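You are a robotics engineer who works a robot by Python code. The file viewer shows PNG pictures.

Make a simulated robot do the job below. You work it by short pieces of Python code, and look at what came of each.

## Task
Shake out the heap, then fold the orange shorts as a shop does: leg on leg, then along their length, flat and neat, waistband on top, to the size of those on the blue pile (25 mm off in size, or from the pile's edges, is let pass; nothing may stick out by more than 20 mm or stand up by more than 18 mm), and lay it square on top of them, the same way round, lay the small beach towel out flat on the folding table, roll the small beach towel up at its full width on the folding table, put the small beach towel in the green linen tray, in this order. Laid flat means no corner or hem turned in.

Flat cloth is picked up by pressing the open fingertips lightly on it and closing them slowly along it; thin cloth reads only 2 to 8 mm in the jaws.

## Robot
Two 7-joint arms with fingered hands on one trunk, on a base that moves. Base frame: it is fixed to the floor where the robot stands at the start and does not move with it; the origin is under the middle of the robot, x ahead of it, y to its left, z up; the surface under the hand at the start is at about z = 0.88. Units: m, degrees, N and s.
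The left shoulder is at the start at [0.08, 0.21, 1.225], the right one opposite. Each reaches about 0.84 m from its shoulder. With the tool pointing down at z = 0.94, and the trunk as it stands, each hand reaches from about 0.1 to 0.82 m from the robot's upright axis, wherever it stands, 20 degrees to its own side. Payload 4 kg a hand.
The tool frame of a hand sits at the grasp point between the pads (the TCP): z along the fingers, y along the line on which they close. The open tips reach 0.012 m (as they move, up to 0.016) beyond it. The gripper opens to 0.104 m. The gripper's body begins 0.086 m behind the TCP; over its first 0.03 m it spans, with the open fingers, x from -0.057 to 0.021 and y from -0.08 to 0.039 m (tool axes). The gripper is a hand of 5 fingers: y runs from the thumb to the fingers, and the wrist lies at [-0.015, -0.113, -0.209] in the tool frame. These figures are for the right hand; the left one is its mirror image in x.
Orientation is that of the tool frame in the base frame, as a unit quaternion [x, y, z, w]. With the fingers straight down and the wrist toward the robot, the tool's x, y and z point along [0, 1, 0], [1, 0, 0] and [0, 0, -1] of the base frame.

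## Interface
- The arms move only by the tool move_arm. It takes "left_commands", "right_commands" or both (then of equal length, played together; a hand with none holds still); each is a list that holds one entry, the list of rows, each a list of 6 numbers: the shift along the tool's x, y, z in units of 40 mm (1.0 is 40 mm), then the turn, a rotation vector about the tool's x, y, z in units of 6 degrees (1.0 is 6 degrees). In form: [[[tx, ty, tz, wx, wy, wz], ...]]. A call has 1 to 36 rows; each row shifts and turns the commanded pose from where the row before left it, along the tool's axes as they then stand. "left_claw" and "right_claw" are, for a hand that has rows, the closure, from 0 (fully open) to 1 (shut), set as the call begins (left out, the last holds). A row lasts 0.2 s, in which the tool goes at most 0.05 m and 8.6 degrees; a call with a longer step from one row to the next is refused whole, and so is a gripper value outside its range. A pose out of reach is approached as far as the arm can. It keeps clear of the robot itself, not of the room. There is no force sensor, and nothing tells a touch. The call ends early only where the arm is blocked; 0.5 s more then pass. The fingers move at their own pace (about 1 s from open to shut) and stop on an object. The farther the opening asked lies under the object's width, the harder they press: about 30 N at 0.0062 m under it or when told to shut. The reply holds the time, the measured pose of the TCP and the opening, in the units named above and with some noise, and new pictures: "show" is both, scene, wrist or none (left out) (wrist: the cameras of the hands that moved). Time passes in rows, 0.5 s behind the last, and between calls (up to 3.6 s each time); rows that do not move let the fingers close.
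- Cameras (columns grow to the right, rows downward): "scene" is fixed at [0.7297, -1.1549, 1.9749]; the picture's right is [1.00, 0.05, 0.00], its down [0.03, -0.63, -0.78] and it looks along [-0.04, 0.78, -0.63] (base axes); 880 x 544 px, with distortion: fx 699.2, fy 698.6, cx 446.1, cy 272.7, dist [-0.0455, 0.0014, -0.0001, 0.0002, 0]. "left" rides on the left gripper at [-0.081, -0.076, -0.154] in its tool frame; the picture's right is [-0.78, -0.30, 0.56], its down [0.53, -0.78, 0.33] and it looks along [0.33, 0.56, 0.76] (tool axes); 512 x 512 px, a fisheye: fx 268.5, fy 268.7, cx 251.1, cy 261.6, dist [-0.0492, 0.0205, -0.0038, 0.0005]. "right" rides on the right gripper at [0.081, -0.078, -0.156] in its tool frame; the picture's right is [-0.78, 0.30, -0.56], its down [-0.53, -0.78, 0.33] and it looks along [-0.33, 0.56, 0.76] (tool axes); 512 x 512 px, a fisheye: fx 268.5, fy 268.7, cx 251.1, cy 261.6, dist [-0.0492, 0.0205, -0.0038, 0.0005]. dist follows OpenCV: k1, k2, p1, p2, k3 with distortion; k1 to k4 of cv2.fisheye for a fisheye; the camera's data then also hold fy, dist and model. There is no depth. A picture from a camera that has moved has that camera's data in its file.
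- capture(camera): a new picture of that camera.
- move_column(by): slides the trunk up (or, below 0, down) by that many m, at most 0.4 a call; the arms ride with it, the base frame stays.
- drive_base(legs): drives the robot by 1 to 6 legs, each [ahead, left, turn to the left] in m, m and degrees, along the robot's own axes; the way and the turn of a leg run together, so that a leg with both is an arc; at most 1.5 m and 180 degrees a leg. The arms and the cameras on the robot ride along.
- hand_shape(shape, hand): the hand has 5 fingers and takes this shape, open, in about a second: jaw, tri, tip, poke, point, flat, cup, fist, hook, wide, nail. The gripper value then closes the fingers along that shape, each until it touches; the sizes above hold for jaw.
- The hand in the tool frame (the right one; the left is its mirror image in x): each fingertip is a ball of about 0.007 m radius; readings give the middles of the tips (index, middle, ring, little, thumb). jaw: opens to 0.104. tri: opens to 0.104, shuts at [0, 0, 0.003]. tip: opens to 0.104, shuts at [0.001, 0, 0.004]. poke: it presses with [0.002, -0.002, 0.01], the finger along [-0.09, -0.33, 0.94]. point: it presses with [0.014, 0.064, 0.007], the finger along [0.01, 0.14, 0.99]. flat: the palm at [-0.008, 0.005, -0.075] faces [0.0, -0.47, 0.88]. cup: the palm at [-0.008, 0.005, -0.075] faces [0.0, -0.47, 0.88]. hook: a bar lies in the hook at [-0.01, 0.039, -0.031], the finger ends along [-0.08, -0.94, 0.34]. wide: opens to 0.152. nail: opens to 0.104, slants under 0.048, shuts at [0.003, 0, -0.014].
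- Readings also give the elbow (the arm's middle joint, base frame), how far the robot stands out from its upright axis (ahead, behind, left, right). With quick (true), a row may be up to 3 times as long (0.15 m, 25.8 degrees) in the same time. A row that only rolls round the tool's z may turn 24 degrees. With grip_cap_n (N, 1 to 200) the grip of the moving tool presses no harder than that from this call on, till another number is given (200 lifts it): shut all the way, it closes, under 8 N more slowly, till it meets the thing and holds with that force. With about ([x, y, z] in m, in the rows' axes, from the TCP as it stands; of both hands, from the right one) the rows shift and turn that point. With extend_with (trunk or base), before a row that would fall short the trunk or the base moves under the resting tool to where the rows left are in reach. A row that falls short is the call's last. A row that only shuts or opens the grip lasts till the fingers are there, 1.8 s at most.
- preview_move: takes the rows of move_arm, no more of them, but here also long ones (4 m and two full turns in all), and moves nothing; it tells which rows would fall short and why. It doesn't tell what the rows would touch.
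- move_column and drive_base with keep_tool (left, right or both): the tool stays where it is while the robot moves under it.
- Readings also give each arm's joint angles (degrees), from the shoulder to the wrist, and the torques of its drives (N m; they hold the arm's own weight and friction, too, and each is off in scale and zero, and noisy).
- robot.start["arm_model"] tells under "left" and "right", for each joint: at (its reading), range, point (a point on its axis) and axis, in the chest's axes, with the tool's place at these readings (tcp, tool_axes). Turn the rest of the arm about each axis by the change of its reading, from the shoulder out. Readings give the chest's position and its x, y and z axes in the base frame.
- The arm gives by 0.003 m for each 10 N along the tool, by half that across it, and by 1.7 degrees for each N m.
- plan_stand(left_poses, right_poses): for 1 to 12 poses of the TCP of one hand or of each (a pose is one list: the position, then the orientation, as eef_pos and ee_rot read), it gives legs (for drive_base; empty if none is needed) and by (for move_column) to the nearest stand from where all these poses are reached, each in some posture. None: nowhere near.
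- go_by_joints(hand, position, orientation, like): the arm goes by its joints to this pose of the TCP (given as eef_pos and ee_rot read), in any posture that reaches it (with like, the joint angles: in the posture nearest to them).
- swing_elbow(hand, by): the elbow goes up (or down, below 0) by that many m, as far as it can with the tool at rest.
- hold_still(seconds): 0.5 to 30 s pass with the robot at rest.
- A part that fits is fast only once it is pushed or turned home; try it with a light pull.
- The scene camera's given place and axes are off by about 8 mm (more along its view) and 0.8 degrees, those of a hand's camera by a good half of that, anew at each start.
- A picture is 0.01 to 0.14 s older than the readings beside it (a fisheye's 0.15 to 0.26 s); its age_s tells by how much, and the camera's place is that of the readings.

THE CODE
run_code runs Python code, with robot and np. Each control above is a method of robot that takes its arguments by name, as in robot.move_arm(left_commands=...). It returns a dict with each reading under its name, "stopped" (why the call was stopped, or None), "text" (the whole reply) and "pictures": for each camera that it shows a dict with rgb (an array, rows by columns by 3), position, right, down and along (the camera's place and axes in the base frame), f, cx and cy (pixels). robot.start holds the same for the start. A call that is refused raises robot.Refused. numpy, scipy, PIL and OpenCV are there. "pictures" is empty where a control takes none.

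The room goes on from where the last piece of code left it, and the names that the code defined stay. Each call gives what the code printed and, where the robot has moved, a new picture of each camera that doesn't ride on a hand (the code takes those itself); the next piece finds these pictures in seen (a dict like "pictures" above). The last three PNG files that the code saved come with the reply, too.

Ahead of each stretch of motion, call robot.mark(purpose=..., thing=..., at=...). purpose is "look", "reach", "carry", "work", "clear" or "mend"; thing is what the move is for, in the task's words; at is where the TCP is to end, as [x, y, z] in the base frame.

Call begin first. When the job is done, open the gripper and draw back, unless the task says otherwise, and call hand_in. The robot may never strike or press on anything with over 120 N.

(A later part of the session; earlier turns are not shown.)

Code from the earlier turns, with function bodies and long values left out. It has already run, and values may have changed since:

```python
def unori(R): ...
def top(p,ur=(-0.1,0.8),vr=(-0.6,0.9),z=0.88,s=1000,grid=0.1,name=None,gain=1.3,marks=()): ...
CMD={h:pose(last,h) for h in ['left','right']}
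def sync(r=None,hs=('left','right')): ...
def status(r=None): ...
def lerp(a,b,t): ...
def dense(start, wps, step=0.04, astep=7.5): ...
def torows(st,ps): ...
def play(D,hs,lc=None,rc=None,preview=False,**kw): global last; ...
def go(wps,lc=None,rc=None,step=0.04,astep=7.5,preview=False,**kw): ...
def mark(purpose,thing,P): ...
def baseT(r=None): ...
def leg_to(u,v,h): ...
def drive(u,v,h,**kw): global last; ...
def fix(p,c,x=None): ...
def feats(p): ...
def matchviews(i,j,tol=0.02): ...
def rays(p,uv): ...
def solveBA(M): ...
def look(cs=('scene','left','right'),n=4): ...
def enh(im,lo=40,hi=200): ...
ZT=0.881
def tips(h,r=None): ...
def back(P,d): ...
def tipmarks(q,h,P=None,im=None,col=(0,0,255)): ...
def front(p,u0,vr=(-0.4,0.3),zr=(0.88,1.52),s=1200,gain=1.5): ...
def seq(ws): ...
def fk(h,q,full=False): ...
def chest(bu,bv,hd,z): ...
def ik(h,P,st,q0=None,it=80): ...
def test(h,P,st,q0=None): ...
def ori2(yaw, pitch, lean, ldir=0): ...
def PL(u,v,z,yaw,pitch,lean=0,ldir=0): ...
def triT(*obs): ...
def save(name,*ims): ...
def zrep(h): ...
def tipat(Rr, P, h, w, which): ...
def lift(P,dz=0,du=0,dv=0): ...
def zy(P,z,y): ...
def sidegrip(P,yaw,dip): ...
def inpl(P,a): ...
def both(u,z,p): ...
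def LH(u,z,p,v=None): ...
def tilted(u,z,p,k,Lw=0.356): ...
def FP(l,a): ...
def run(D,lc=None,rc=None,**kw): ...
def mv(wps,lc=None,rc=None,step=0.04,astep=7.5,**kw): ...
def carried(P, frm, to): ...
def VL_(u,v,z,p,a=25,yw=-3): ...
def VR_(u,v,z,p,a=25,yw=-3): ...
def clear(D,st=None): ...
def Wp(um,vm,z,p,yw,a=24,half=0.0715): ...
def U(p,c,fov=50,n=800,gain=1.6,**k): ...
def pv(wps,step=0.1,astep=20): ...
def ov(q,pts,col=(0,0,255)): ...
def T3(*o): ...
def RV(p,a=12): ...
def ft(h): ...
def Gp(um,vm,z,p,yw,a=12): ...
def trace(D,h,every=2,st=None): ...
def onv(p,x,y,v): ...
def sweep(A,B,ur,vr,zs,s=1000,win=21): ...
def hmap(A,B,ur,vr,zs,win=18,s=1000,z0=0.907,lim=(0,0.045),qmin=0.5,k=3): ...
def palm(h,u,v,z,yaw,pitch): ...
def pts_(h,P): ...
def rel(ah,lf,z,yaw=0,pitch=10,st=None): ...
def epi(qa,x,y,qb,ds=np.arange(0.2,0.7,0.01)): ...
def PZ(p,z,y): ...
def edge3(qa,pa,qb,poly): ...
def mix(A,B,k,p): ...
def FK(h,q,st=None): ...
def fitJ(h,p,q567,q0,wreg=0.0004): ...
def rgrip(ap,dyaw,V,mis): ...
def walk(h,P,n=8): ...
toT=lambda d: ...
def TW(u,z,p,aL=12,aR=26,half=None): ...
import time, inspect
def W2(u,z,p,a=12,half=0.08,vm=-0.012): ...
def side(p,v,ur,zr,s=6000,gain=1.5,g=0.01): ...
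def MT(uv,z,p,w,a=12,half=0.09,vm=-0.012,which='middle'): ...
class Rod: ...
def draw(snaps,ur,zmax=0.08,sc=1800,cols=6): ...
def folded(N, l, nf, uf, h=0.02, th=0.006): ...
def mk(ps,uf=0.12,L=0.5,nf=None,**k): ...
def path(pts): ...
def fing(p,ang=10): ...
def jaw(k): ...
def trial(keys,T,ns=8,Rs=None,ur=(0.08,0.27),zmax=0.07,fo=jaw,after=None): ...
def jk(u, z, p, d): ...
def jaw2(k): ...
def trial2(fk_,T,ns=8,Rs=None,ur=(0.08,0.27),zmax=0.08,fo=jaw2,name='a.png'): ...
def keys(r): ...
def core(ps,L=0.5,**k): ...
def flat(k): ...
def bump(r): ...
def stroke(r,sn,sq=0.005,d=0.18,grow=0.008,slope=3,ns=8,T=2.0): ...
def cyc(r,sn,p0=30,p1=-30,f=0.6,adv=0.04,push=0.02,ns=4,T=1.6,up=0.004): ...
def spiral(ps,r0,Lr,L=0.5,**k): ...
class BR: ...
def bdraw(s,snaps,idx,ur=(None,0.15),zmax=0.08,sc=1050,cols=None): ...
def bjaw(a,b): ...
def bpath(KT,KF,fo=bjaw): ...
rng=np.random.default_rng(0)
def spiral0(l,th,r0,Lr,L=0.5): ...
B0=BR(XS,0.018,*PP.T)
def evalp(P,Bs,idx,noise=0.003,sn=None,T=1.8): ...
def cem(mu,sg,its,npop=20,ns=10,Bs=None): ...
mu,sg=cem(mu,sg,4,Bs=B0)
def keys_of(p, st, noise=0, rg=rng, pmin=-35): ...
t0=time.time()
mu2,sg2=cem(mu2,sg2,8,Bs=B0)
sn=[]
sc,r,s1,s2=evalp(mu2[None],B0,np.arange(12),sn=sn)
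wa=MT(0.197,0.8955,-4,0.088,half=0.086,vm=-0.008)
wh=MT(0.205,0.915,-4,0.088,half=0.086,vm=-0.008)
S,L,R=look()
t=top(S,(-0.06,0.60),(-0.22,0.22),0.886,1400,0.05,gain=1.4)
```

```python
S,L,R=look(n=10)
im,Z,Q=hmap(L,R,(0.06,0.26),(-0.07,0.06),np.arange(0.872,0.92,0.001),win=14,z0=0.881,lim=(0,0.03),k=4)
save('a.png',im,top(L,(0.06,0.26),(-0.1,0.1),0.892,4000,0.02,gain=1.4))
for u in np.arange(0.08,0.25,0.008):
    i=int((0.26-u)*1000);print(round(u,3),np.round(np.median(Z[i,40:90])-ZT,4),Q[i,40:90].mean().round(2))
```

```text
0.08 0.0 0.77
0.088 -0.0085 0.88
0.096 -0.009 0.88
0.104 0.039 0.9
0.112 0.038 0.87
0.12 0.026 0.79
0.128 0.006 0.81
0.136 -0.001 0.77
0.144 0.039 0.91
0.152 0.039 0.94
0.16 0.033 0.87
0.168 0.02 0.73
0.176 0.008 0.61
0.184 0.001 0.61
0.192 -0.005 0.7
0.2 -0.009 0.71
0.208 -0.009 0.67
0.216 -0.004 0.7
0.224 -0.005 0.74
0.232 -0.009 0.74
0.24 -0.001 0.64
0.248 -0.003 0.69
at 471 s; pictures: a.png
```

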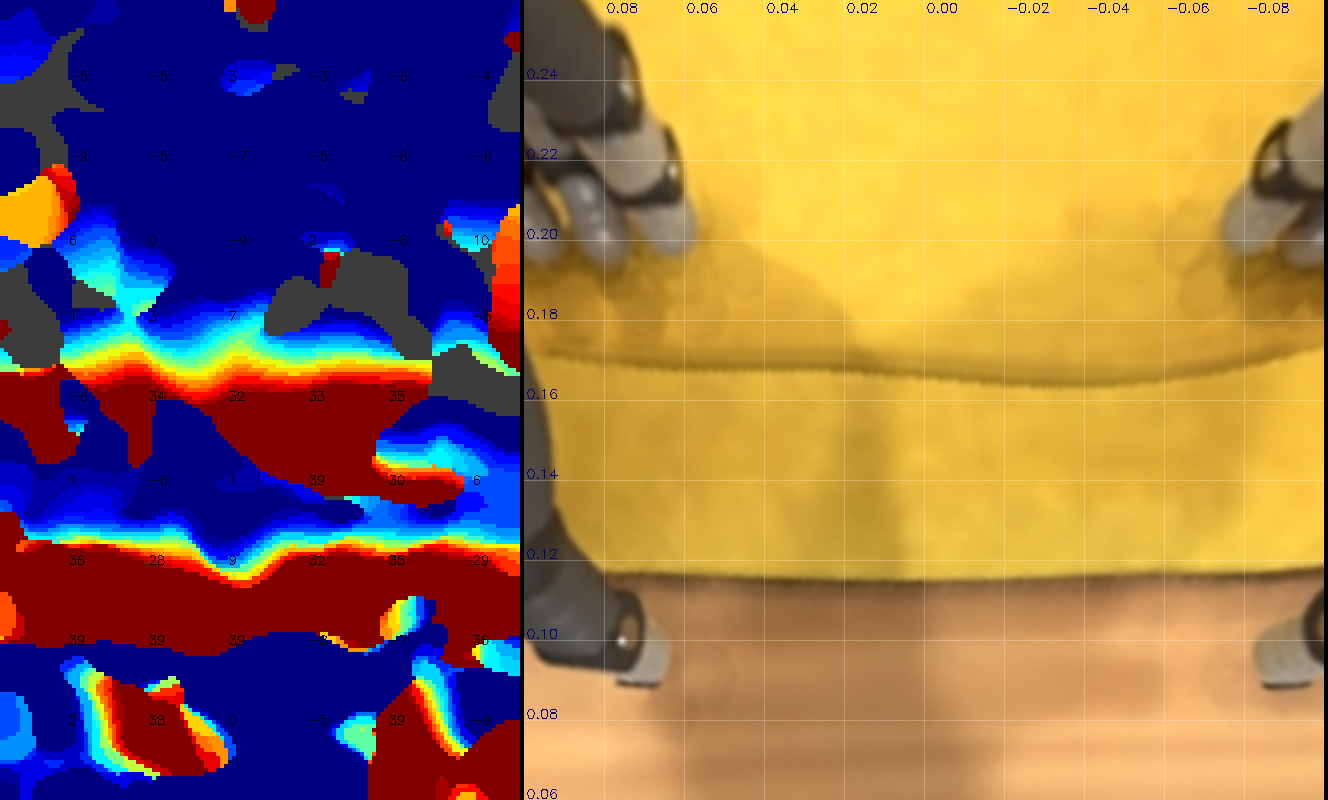

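```python
def M2(u,z,p=-4,w=0.088): return MT(u,z,p,w,half=0.086,vm=-0.008)
mark('mend','small beach towel',M2(0.07,0.895)[1])
mv([(*M2(0.125,0.895),0.012)])
print(tips('left').round(4),tips('right').round(4))
S,L,R=look()
save('c.png',top(S,(-0.06,0.60),(-0.22,0.22),0.886,1400,0.05,gain=1.4),side(S,-0.133,(0.02,0.2),(0.865,0.95)))
save('b.png',U(L,(0.10,0.0,0.89),fov=80,n=800,gain=1.3),U(R,(0.10,0.0,0.89),fov=80,n=800,gain=1.3))
```

```text
[[0.1239 0.061  0.8978]
 [0.1252 0.0781 0.8942]
 [0.1247 0.0936 0.8952]
 [0.1245 0.114  0.9073]
 [0.0217 0.068  0.9055]] [[ 0.1265 -0.0762  0.8976]
 [ 0.1263 -0.0921  0.8957]
 [ 0.1259 -0.1096  0.8941]
 [ 0.1281 -0.1276  0.9082]
 [ 0.0228 -0.0817  0.9049]]
at 473 s; pictures: scene, c.png, b.png
```

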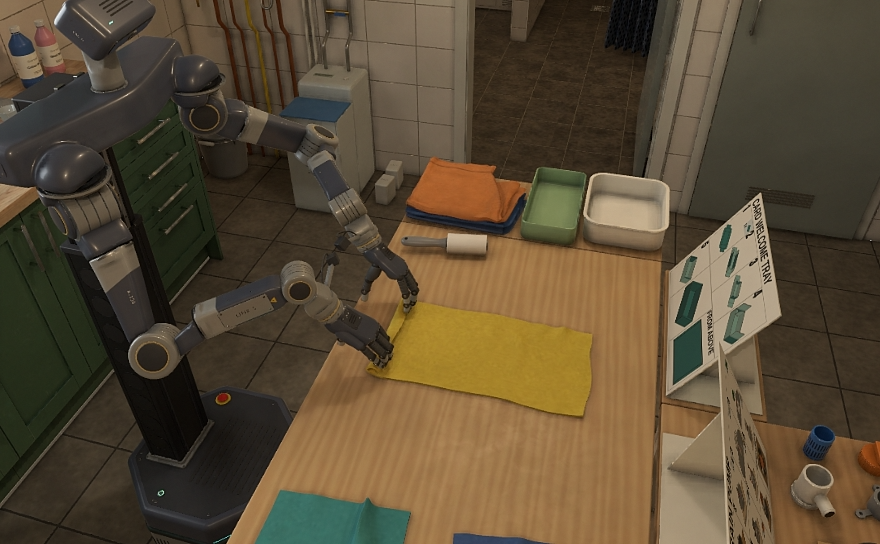

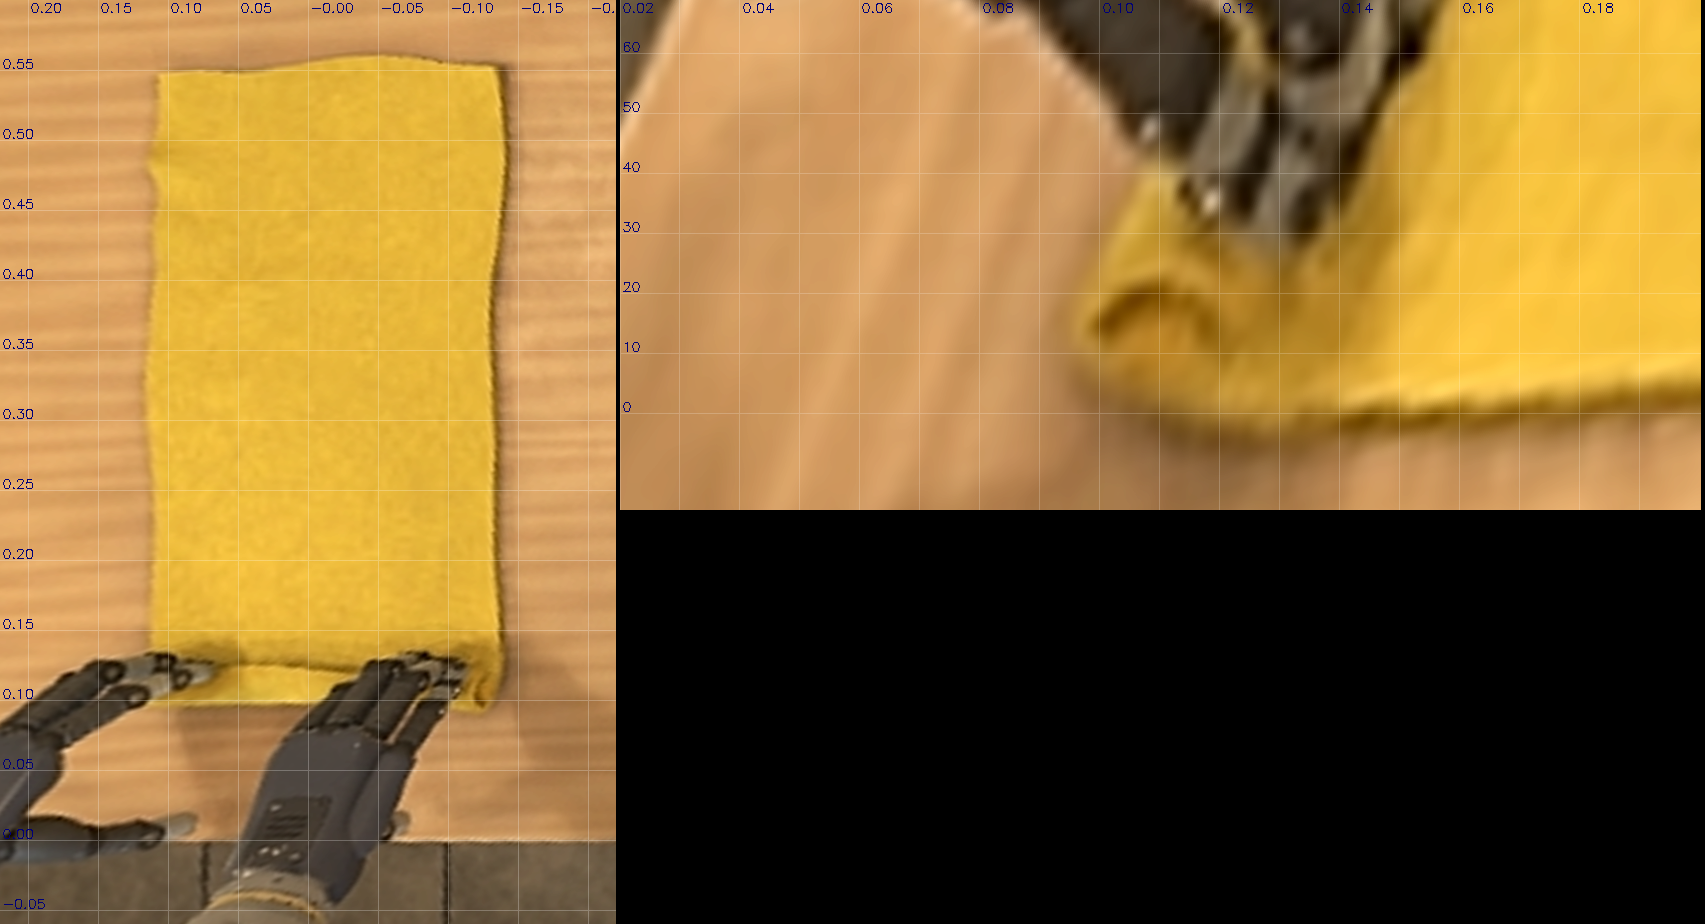

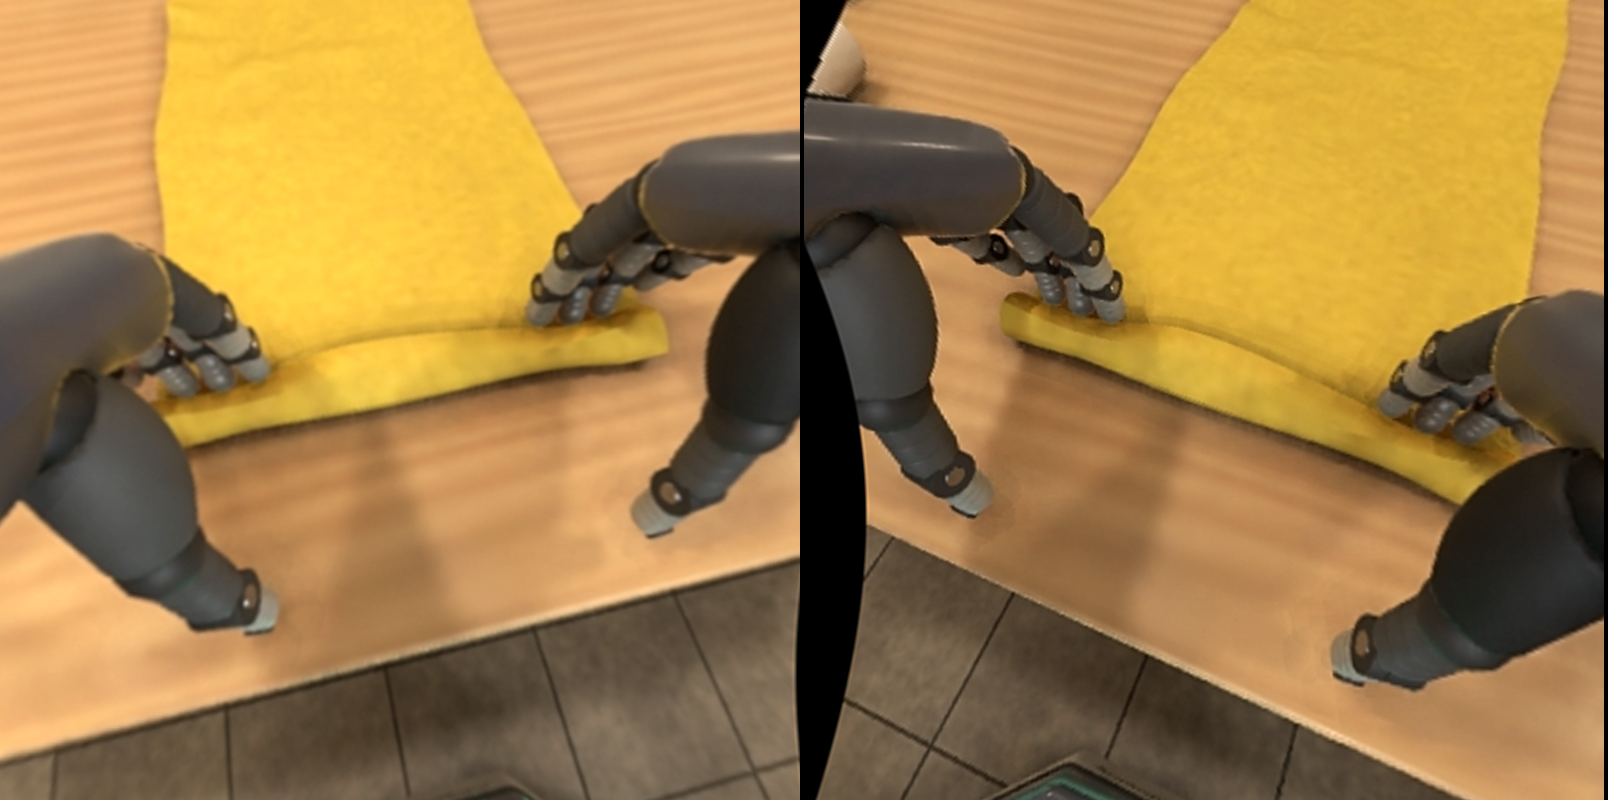

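```python
mv([(*M2(0.072,0.895),0.012)])
print(tips('left').round(4),tips('right').round(4))
S,L,R=look()
save('c.png',top(S,(-0.06,0.60),(-0.22,0.22),0.886,1400,0.05,gain=1.4),side(S,-0.133,(0.0,0.18),(0.865,0.95)))
save('b.png',U(L,(0.08,0.0,0.89),fov=80,n=800,gain=1.3),U(R,(0.08,0.0,0.89),fov=80,n=800,gain=1.3))
```

```text
[[ 0.0718  0.0612  0.8987]
 [ 0.0732  0.0784  0.8951]
 [ 0.0728  0.0938  0.8961]
 [ 0.0726  0.1142  0.9082]
 [-0.0303  0.0686  0.9063]] [[ 0.0727 -0.0758  0.8972]
 [ 0.071  -0.0916  0.8941]
 [ 0.0721 -0.109   0.8938]
 [ 0.0734 -0.1272  0.9083]
 [-0.0319 -0.0813  0.9049]]
at 475 s; pictures: scene, c.png, b.png
```

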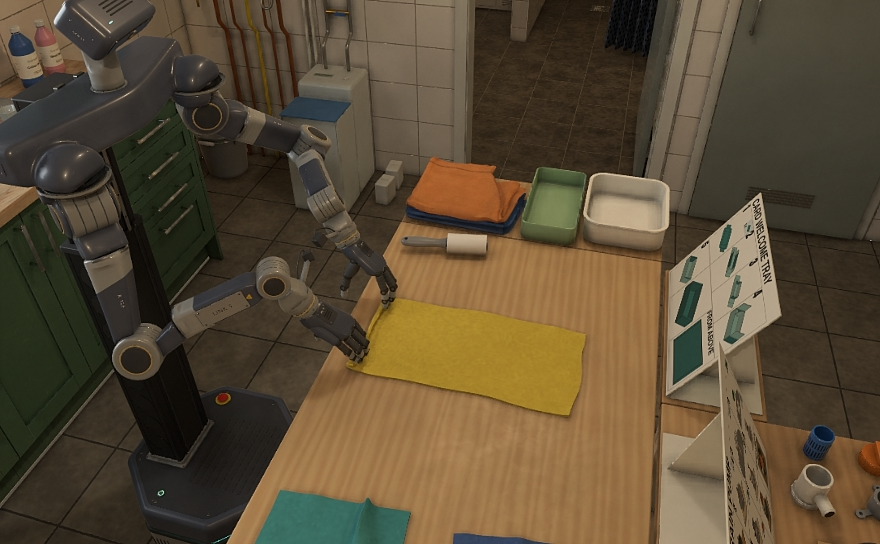

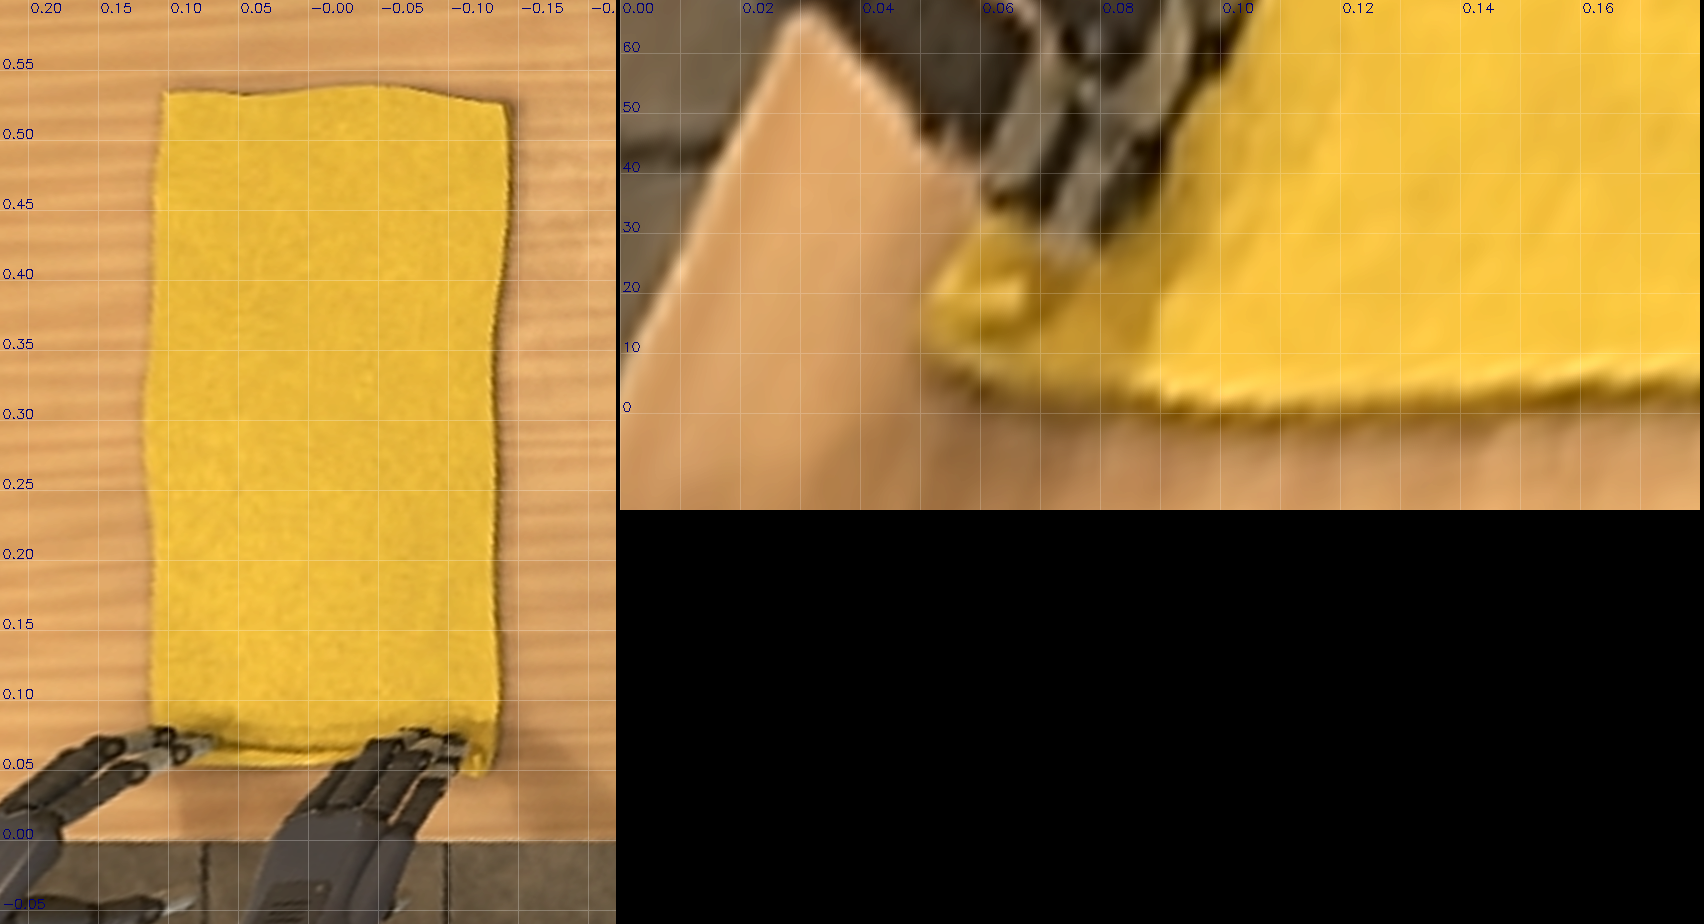

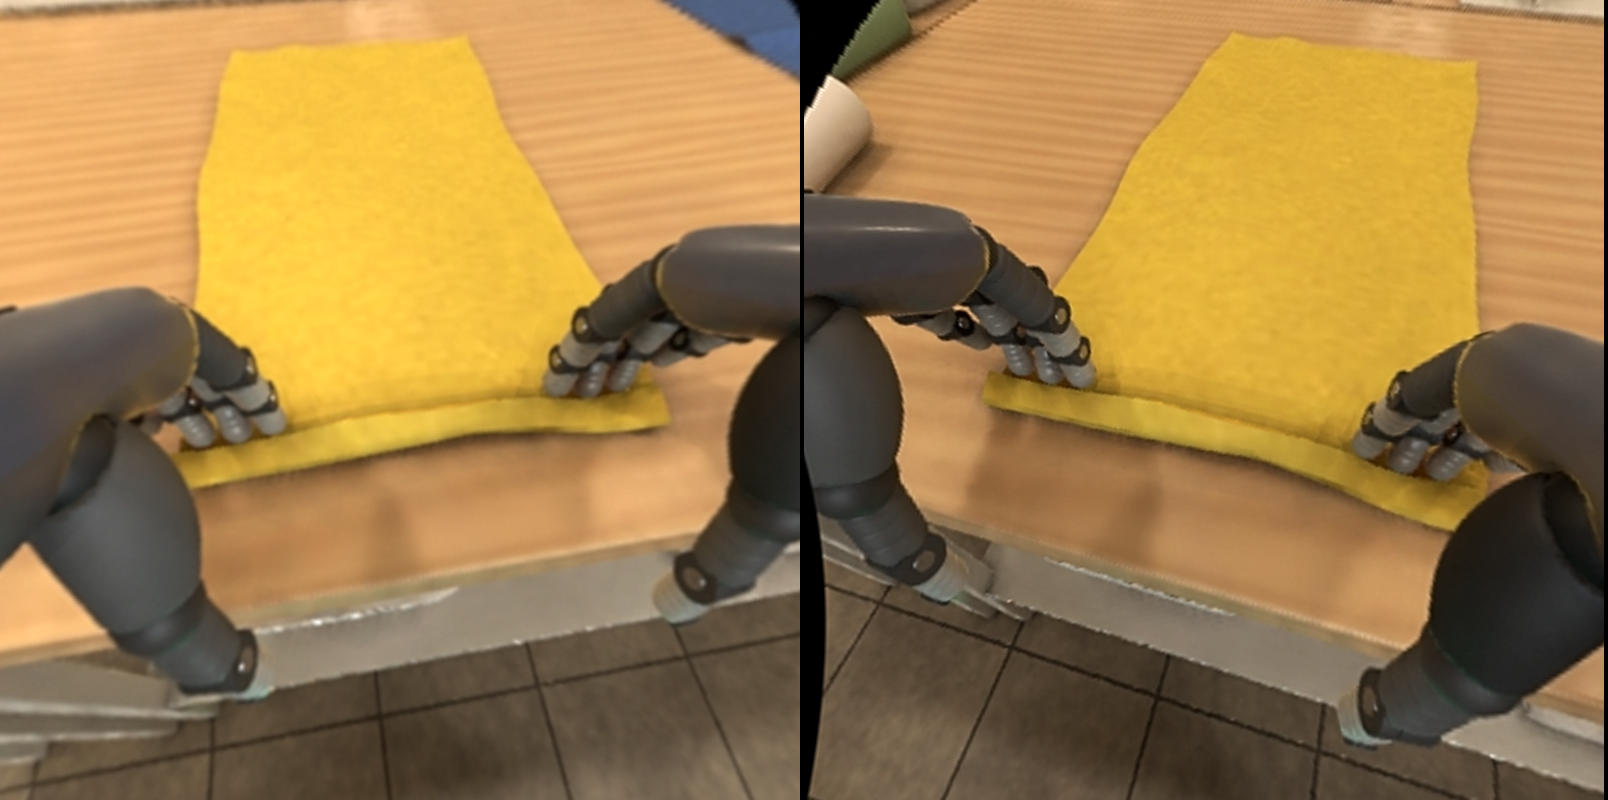

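```python
wend=M2(0.04,0.955,12)
mark('clear','small beach towel',wend[1])
mv([(*M2(0.066,0.897),0.005),(*M2(0.057,0.907),0.006),(*M2(0.048,0.92),0.012),(*wend,0.02)])
last=robot.hold_still(seconds=1.5)
status()
S,L,R=look(n=6)
save('c.png',top(S,(-0.06,0.60),(-0.22,0.22),0.886,1400,0.05,gain=1.4),side(S,-0.133,(-0.02,0.16),(0.865,0.95)))
save('b.png',U(L,(0.12,0.0,0.89),fov=90,n=800,gain=1.3),U(R,(0.12,0.0,0.89),fov=90,n=800,gain=1.3))
```

```text
left T [-0.0101  0.0699  0.949 ] ypr [  0.2  12.1 -12.2] err mm [ 1.1  1.9 -1.5] ang 0.3 w 0.0862 J [54, 49, -105, 115, 5, -66, 75] elb [-0.28  0.4   1.08]
right T [-0.0134 -0.0837  0.9507] ypr [ 0.1 12.  11.9] err mm [-2.2  0.4  0.2] ang 0.1 w 0.0883 J [49, 1, -67, 116, -4, -66, 21] elb [-0.42 -0.23  0.98]
base T [-0.483 -0.004] 0.0 chest z 1.2752 t 480.0 stopped None
at 480 s; pictures: scene, c.png, b.png
```

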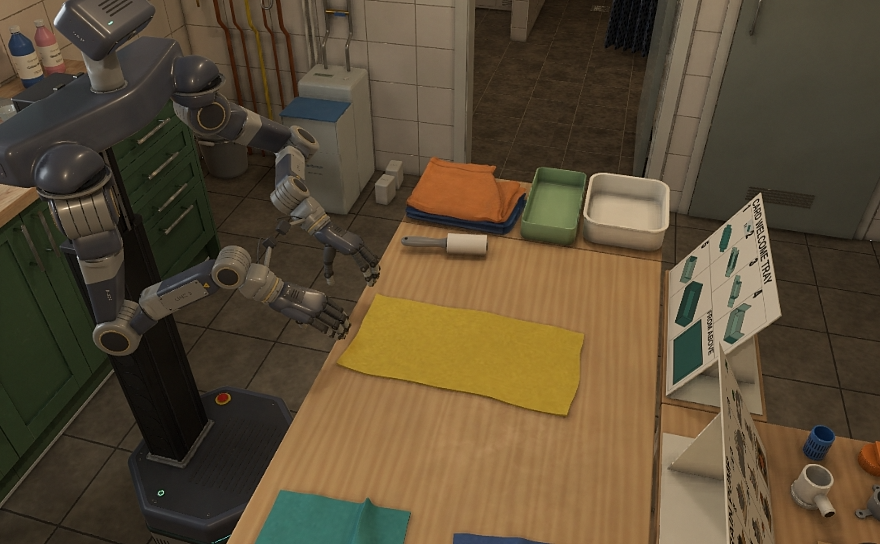

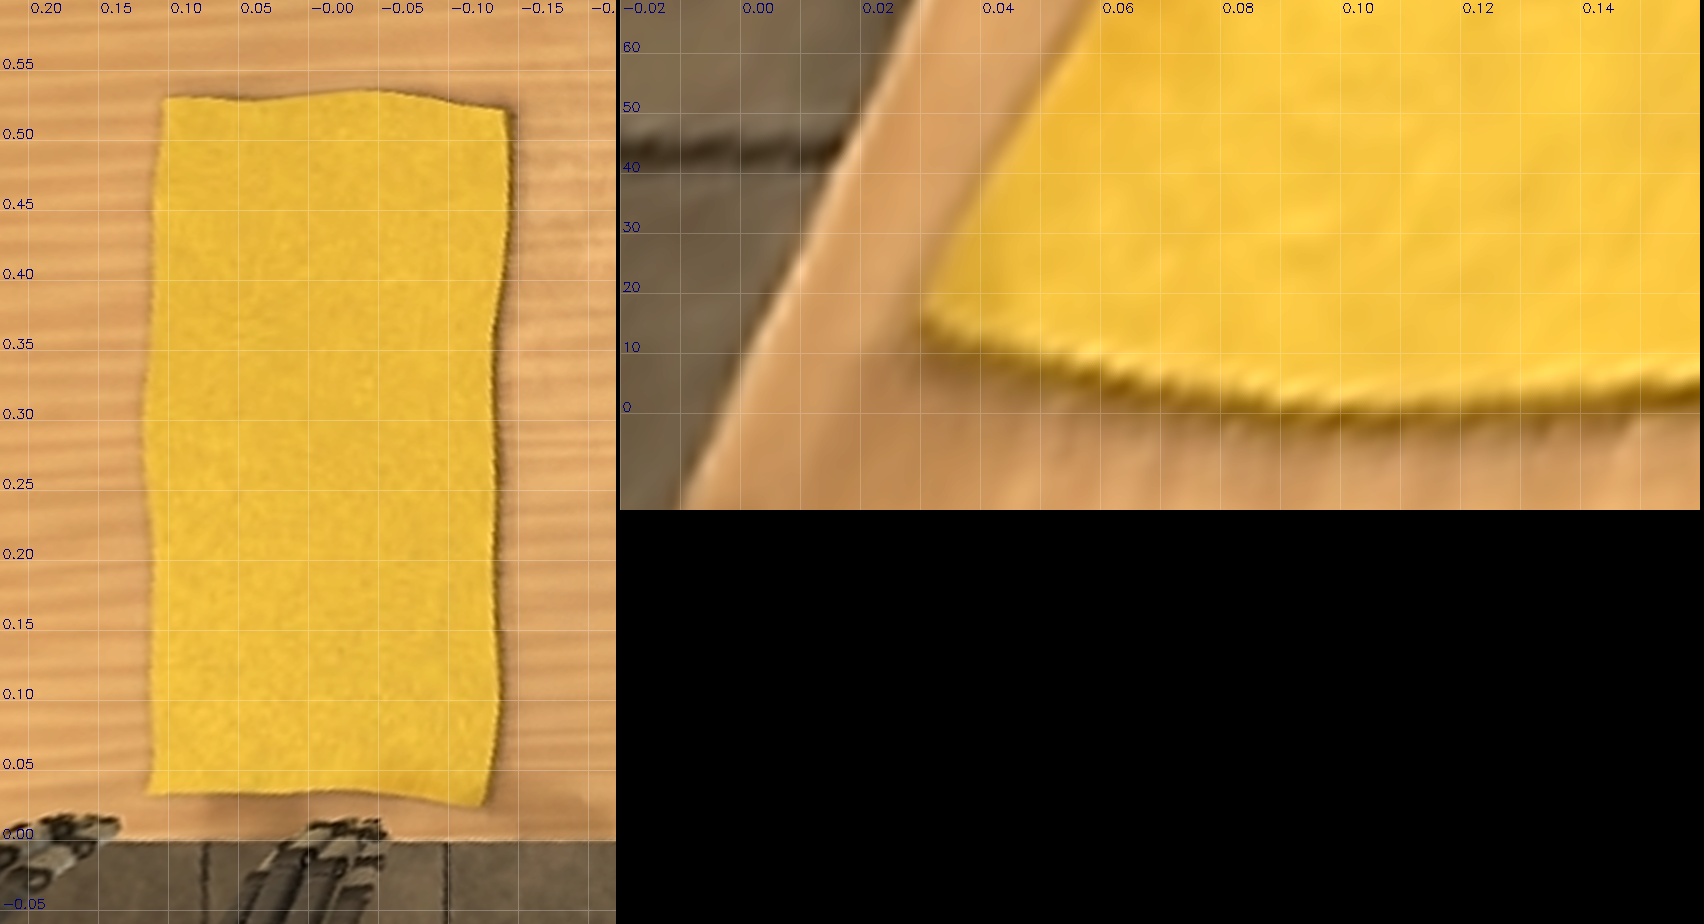

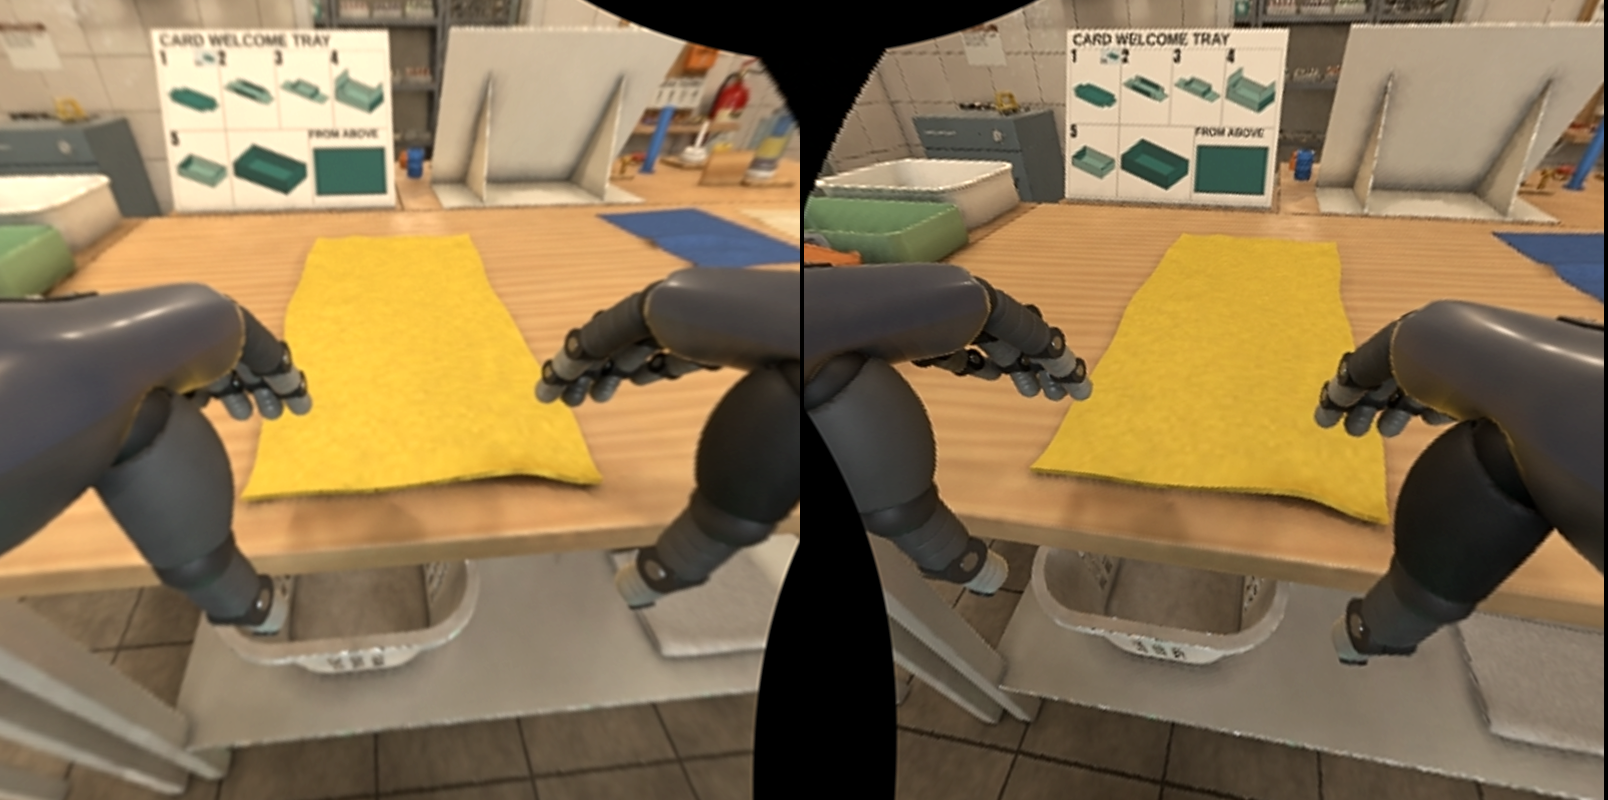

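```python
l=0.0155;N=33;XS=[];PP=[]
for k in range(24):
    th=rng.uniform(0.005,0.007);x=folded(N,l,3+k%2,0.12,th=th);XS.append(x[:,0]+1j*x[:,1]);PP.append((rng.uniform(0.0135,0.018),th,rng.uniform(0.45,0.9),rng.uniform(0.7,1.2)))
F0=BR(XS,l,*np.array(PP).T);sn=[];F0.go(None,0.8,sn);st=F0.stats();print(st['turn'].round(),st['W'].round(3),st['h'].round(3))
F0=F0.sub(np.nonzero(st['turn']>170)[0])
def start_keys(r,push=0.035,uth=-0.012,sq=0.012,adv=0.04,zl=0.024,p1=-30,push2=0.015,p0=15):
    st=r.stats();u0,u1=st['u0'],st['u1'];o=np.ones(r.B);zf=0.0145
    KT=[u0-0.05+0.0085j];KF=[u1+0.012+1j*zf]
    uf=u1+0.007-push;ur=u0-push*0.45
    KT+=[ur+uth+0.0078j];KF+=[uf+1j*zf]
    d=0.014+sq*o;y=np.exp(1j*np.radians(p0));m=uf+1j*zf-y*d/2;m=m+1j*np.maximum(0,0.0078-(m-y*d/2).imag)
    KT+=[m-y*d/2];KF+=[m+y*d/2]
    for f,z,p in [(0.45,zl,(p0+p1)/2),(1,0.0145-np.sin(np.radians(p1))*d/2,p1)]:
        y=np.exp(1j*np.radians(p));mm=m.real+adv*f+1j*z;KT+=[mm-y*d/2];KF+=[mm+y*d/2]
    KT+=[KT[-1]+push2+0.002j];KF+=[KF[-1]+push2+0.035+0.002j]
    KT+=[KT[-1]+0.04j,KT[-1]+0.06j];KF+=[KF[-1]+0.04j,KF[-1]+0.06j];return KT,KF
def tryst(show=None,**k):
    r=F0.sub(np.arange(F0.B));sn=[];r.go(bpath(*start_keys(r,**k)),2.1,sn,14);s=r.stats();g=s['turn']>330
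    print(k,'ok',g.mean().round(2),'W',s['W'][g].mean().round(3),'h',s['h'][g].mean().round(3),'turn',s['turn'].round().astype(int).tolist())
    if show: save(show,bdraw(r,sn,range(10),ur=(0.07,0.2),zmax=0.06))
    return r
r=tryst('a.png');r=tryst(push=0.02);r=tryst(push=0.02,adv=0.055,zl=0.032);r=tryst(push=0.035,adv=0.055,zl=0.032);r=tryst('b.png',push=0.01,adv=0.06,zl=0.036)
```

```text
[180. 180. 190. 180. 180. 180. 191. 180. 185. 180. 183. 180. 180. 180.
 181. 180. 180. 180. 187. 180. 190. 180. 188. 180.] [0.051 0.067 0.051 0.067 0.051 0.067 0.05  0.068 0.052 0.068 0.051 0.067
 0.052 0.065 0.05  0.066 0.052 0.065 0.05  0.066 0.051 0.067 0.051 0.065] [0.021 0.022 0.022 0.022 0.021 0.022 0.021 0.022 0.022 0.022 0.021 0.022
 0.022 0.02  0.021 0.021 0.022 0.02  0.021 0.021 0.021 0.021 0.021 0.02 ]
{} ok 0.42 W 0.05 h 0.023 turn [180, 361, 180, 180, 180, 361, 180, 361, 180, 361, 180, 361, 180, 361, 180, 360, 180, 358, 180, 361, 180, 361, 180, 180]
{'push': 0.02} ok 0.67 W 0.057 h 0.024 turn [361, 361, 359, 180, 358, 360, 359, 180, 180, 180, 359, 361, 180, 361, 360, 362, 180, 357, 359, 361, 359, 361, 180, 181]
{'push': 0.02, 'adv': 0.055, 'zl': 0.032} ok 0.71 W 0.06 h 0.024 turn [361, 361, 359, 180, 359, 360, 359, 180, 180, 180, 359, 361, 180, 361, 359, 361, 180, 359, 180, 361, 359, 356, 358, 361]
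{'push': 0.035, 'adv': 0.055, 'zl': 0.032} ok 0.46 W 0.054 h 0.026 turn [180, 360, 180, 180, 180, 360, 180, 361, 180, 361, 180, 361, 180, 359, 180, 359, 180, 361, 180, 360, 180, 361, 180, 359]
{'push': 0.01, 'adv': 0.06, 'zl': 0.036} ok 0.88 W 0.063 h 0.025 turn [359, 361, 356, 361, 360, 361, 361, 360, 361, 360, 359, 361, 361, 361, 359, 361, 359, 360, 180, 360, 312, 360, 180, 361]
at 480 s; pictures: a.png, b.png
```

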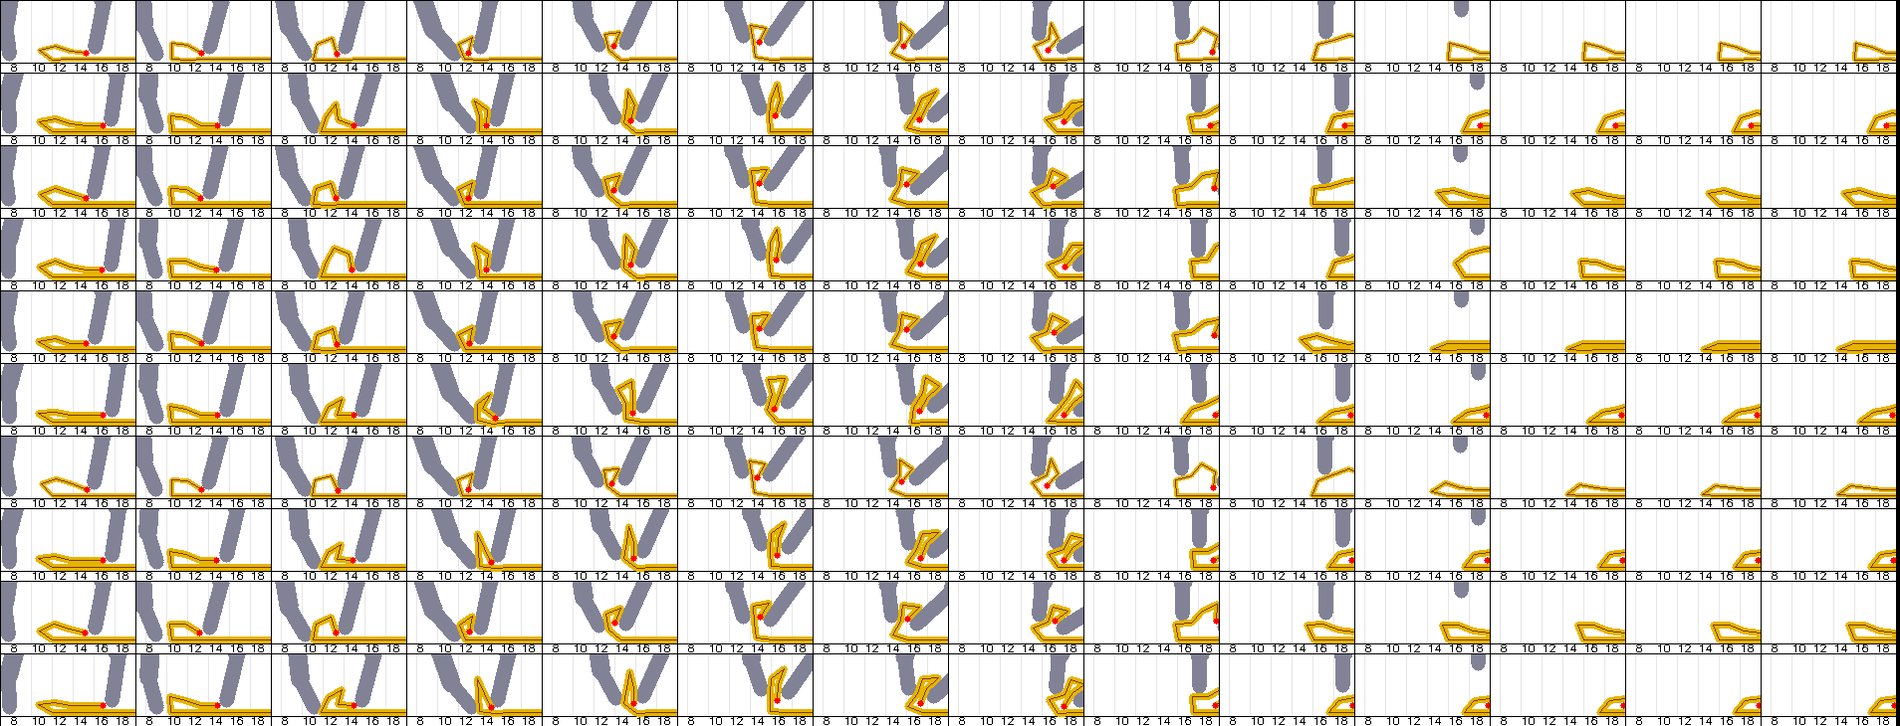

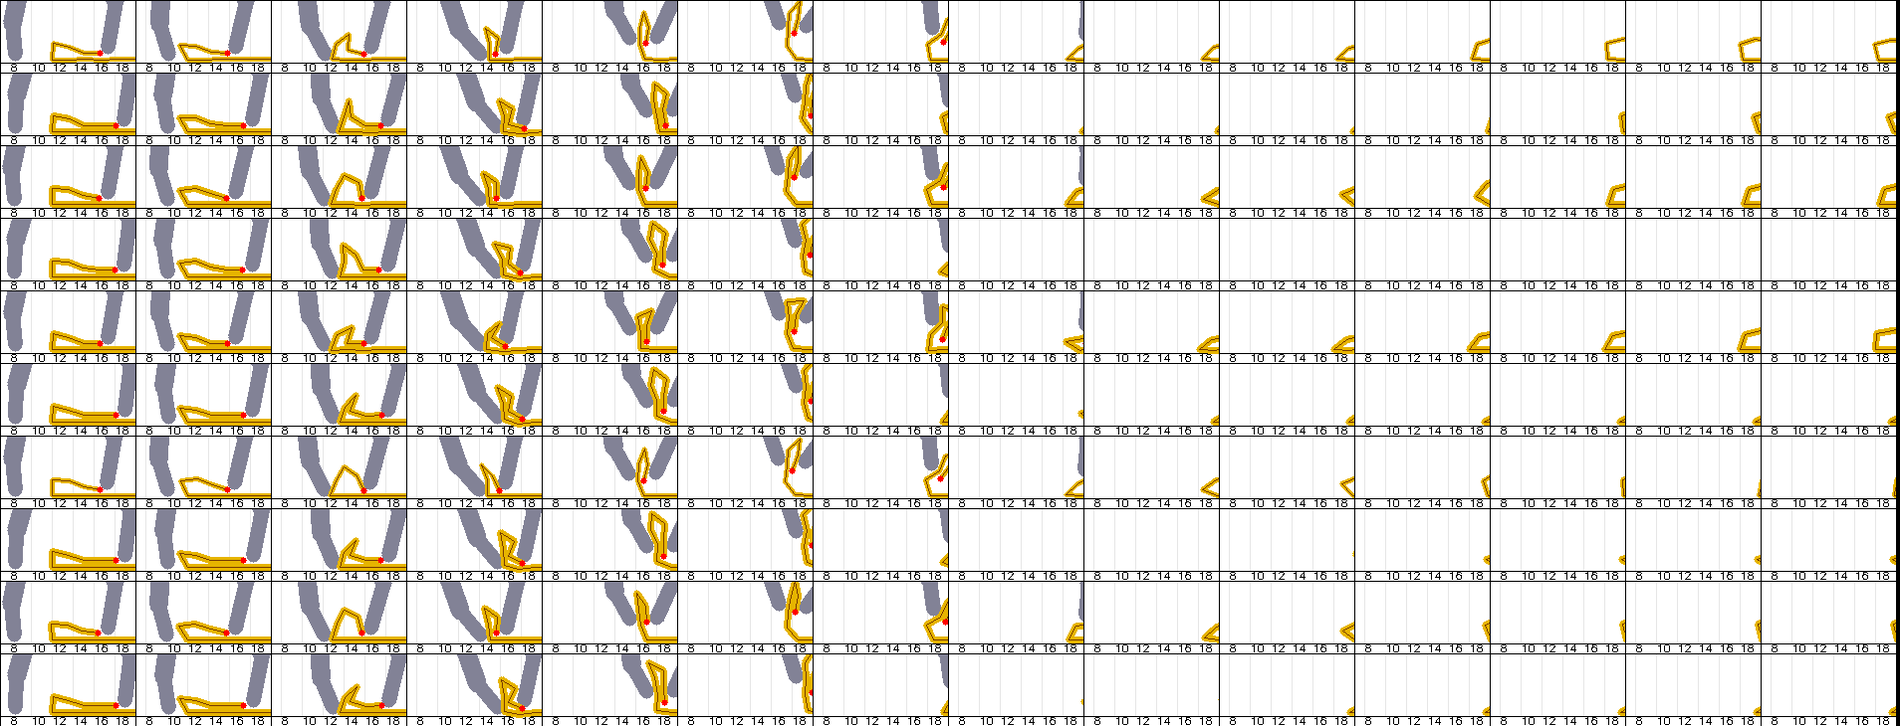

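```python
VM=-0.008
def M2(u,z,p=-4,w=0.088,du=0.0,a=12,half=0.087,which='middle'):
    Rl,Rr=RV(p,a)
    return (tipat(Rl,[u+du,VM+half,z],'left',w,which),tipat(Rr,[u-du,VM-half,z],'right',w,which))
w=0.031
ws=[(*M2(0.054,0.915,0,w,0.002),0.02),(*M2(0.054,0.8905,0,w,0.002),0.009)]
ws2=[(*M2(0.034,0.8905,5,w,0.002),0.008),(*M2(0.019,0.8905,18,w,0.001),0.008),(*M2(0.008,0.8905,33,w),0.008),(*M2(0.001,0.8905,45,w),0.008)]
D=dense(CMD,ws+ws2);print(len(D['left']));trace(D,'left',3);trace(D,'right',3);clear(D)
```

```text
16
l 2 [0.034 0.069 0.921] 0.2 [42, 55, -94, 98, 27, -63, 67] [-0.24  0.39  1.1 ]
l 5 [0.034 0.069 0.897] 0.0 [43, 52, -96, 95, 25, -60, 67] [-0.24  0.38  1.09]
l 8 [0.013 0.069 0.895] 0.1 [49, 48, -102, 101, 13, -59, 71] [-0.27  0.39  1.08]
l 11 [-0.003  0.069  0.889] 0.1 [61, 40, -116, 105, -14, -53, 80] [-0.33  0.39  1.05]
l 14 [-0.017  0.069  0.881] 0.1 [80, 32, -139, 99, -65, -46, 109] [-0.39  0.38  1.03]
l 15 [-0.019  0.069  0.879] 0.1 [80, 32, -142, 94, -78, -50, 119] [-0.39  0.38  1.03]
r 2 [ 0.029 -0.085  0.921] 0.1 [36, 26, -63, 99, 13, -73, 37] [-0.32 -0.3   1.  ]
r 5 [ 0.029 -0.085  0.897] 0.0 [38, 24, -64, 96, 12, -69, 36] [-0.33 -0.3   1.  ]
r 8 [ 0.009 -0.085  0.895] 0.1 [46, 12, -69, 102, 3, -64, 30] [-0.38 -0.27  0.98]
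r 11 [-0.005 -0.085  0.889] 0.1 [53, -16, -58, 106, -2, -42, -1] [-0.48 -0.15  0.99]
r 14 [-0.017 -0.085  0.881] 0.1 [17, -22, -25, 99, 22, -3, -22] [-0.53 -0.18  1.  ]
r 15 [-0.019 -0.085  0.879] 0.2 [3, -21, -16, 95, 23, 9, -19] [-0.53 -0.21  1.  ]
left least table clearance (np.float64(0.123), 'w7', [-0.04, 0.12, 1.04]) ik err 0.0002 end q [80, 32, -142, 94, -78, -50, 119]
right least table clearance (np.float64(0.124), 'w7', [-0.05, -0.13, 1.04]) ik err 0.0002 end q [3, -21, -16, 95, 23, 9, -19]
at 480 s; pictures: none, as the robot has not moved
```

```python
ws2=[(*M2(0.034,0.8905,5,w,0.002),0.008),(*M2(0.019,0.8905,18,w,0.001),0.008),(*M2(0.008,0.8905,31,w),0.008),(*M2(0.001,0.8905,42,w),0.008)]
D=dense(CMD,ws+ws2+[M2(0.08,0.92,-10,0.004),M2(0.17,0.90,-30,0.012)])
for st in [(-0.483,-0.004,0,1.275),(-0.53,-0.004,0,1.275),(-0.53,-0.004,0,1.22),(-0.483,-0.004,0,1.2),(-0.57,-0.004,0,1.22)]:
    for h in D:
        q=last[h+'_joint angles'];Q=[];E=[]
        for P in D[h]:
            q,e,pts=ik(h,P,st,q,40);Q.append(q);E.append(e)
        Q=np.array(Q);print(st,h,'pinch q',Q[15].round().astype(int).tolist(),'max step',np.abs(np.diff(Q,axis=0)).max().round(),'end',Q[-1].round().astype(int).tolist(),round(E[-1]*1000))
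D=dense(CMD,ws+ws2)
print(robot.preview_move(left_commands=[torows(CMD['left'],D['left'])],right_commands=[torows(CMD['right'],D['right'])])['text'][:200])
```

```text
(-0.483, -0.004, 0, 1.275) left pinch q [80, 32, -141, 97, -72, -48, 114] max step 31.0 end [0, 73, -66, 18, 70, -71, 21] 0
(-0.483, -0.004, 0, 1.275) right pinch q [9, -22, -20, 97, 23, 4, -21] max step 30.0 end [0, 71, -50, 19, 54, -74, 19] 0
(-0.53, -0.004, 0, 1.275) left pinch q [79, 25, -128, 91, -71, -36, 109] max step 26.0 end [-6, 77, -65, 3, 73, -66, 13] 25
(-0.53, -0.004, 0, 1.275) right pinch q [21, -14, -30, 91, 18, 0, -15] max step 26.0 end [-5, 76, -47, 3, 55, -66, 12] 24
(-0.53, -0.004, 0, 1.22) left pinch q [74, 31, -124, 102, -56, -42, 97] max step 28.0 end [-6, 82, -64, 3, 72, -72, 14] 18
(-0.53, -0.004, 0, 1.22) right pinch q [35, -17, -41, 102, 14, -11, -16] max step 29.0 end [-5, 82, -47, 3, 55, -72, 13] 17
(-0.483, -0.004, 0, 1.2) left pinch q [75, 38, -135, 111, -56, -53, 100] max step 27.0 end [4, 78, -64, 27, 68, -80, 26] 0
(-0.483, -0.004, 0, 1.2) right pinch q [25, -26, -32, 112, 16, -11, -21] max step 33.0 end [3, 74, -46, 28, 51, -84, 23] 0
(-0.57, -0.004, 0, 1.22) left pinch q [67, 26, -110, 96, -52, -35, 90] max step 37.0 end [-6, 82, -66, 3, 74, -67, 14] 47
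(-0.57, -0.004, 0, 1.22) right pinch q [49, -8, -58, 96, -1, -12, 3] max step 37.0 end [-5, 82, -46, 3, 54, -68, 13] 46
every row is in reach
left fingertips at the last pose, as now bent (base frame): [[0.483, 0.058, 0.911], [0.489, 0.074, 0.91], [0.493, 0.09, 0.91], [0.488, 0.111, 0.918], [0.41, 0.08, 0.842]]
right f
at 480 s; pictures: scene
```

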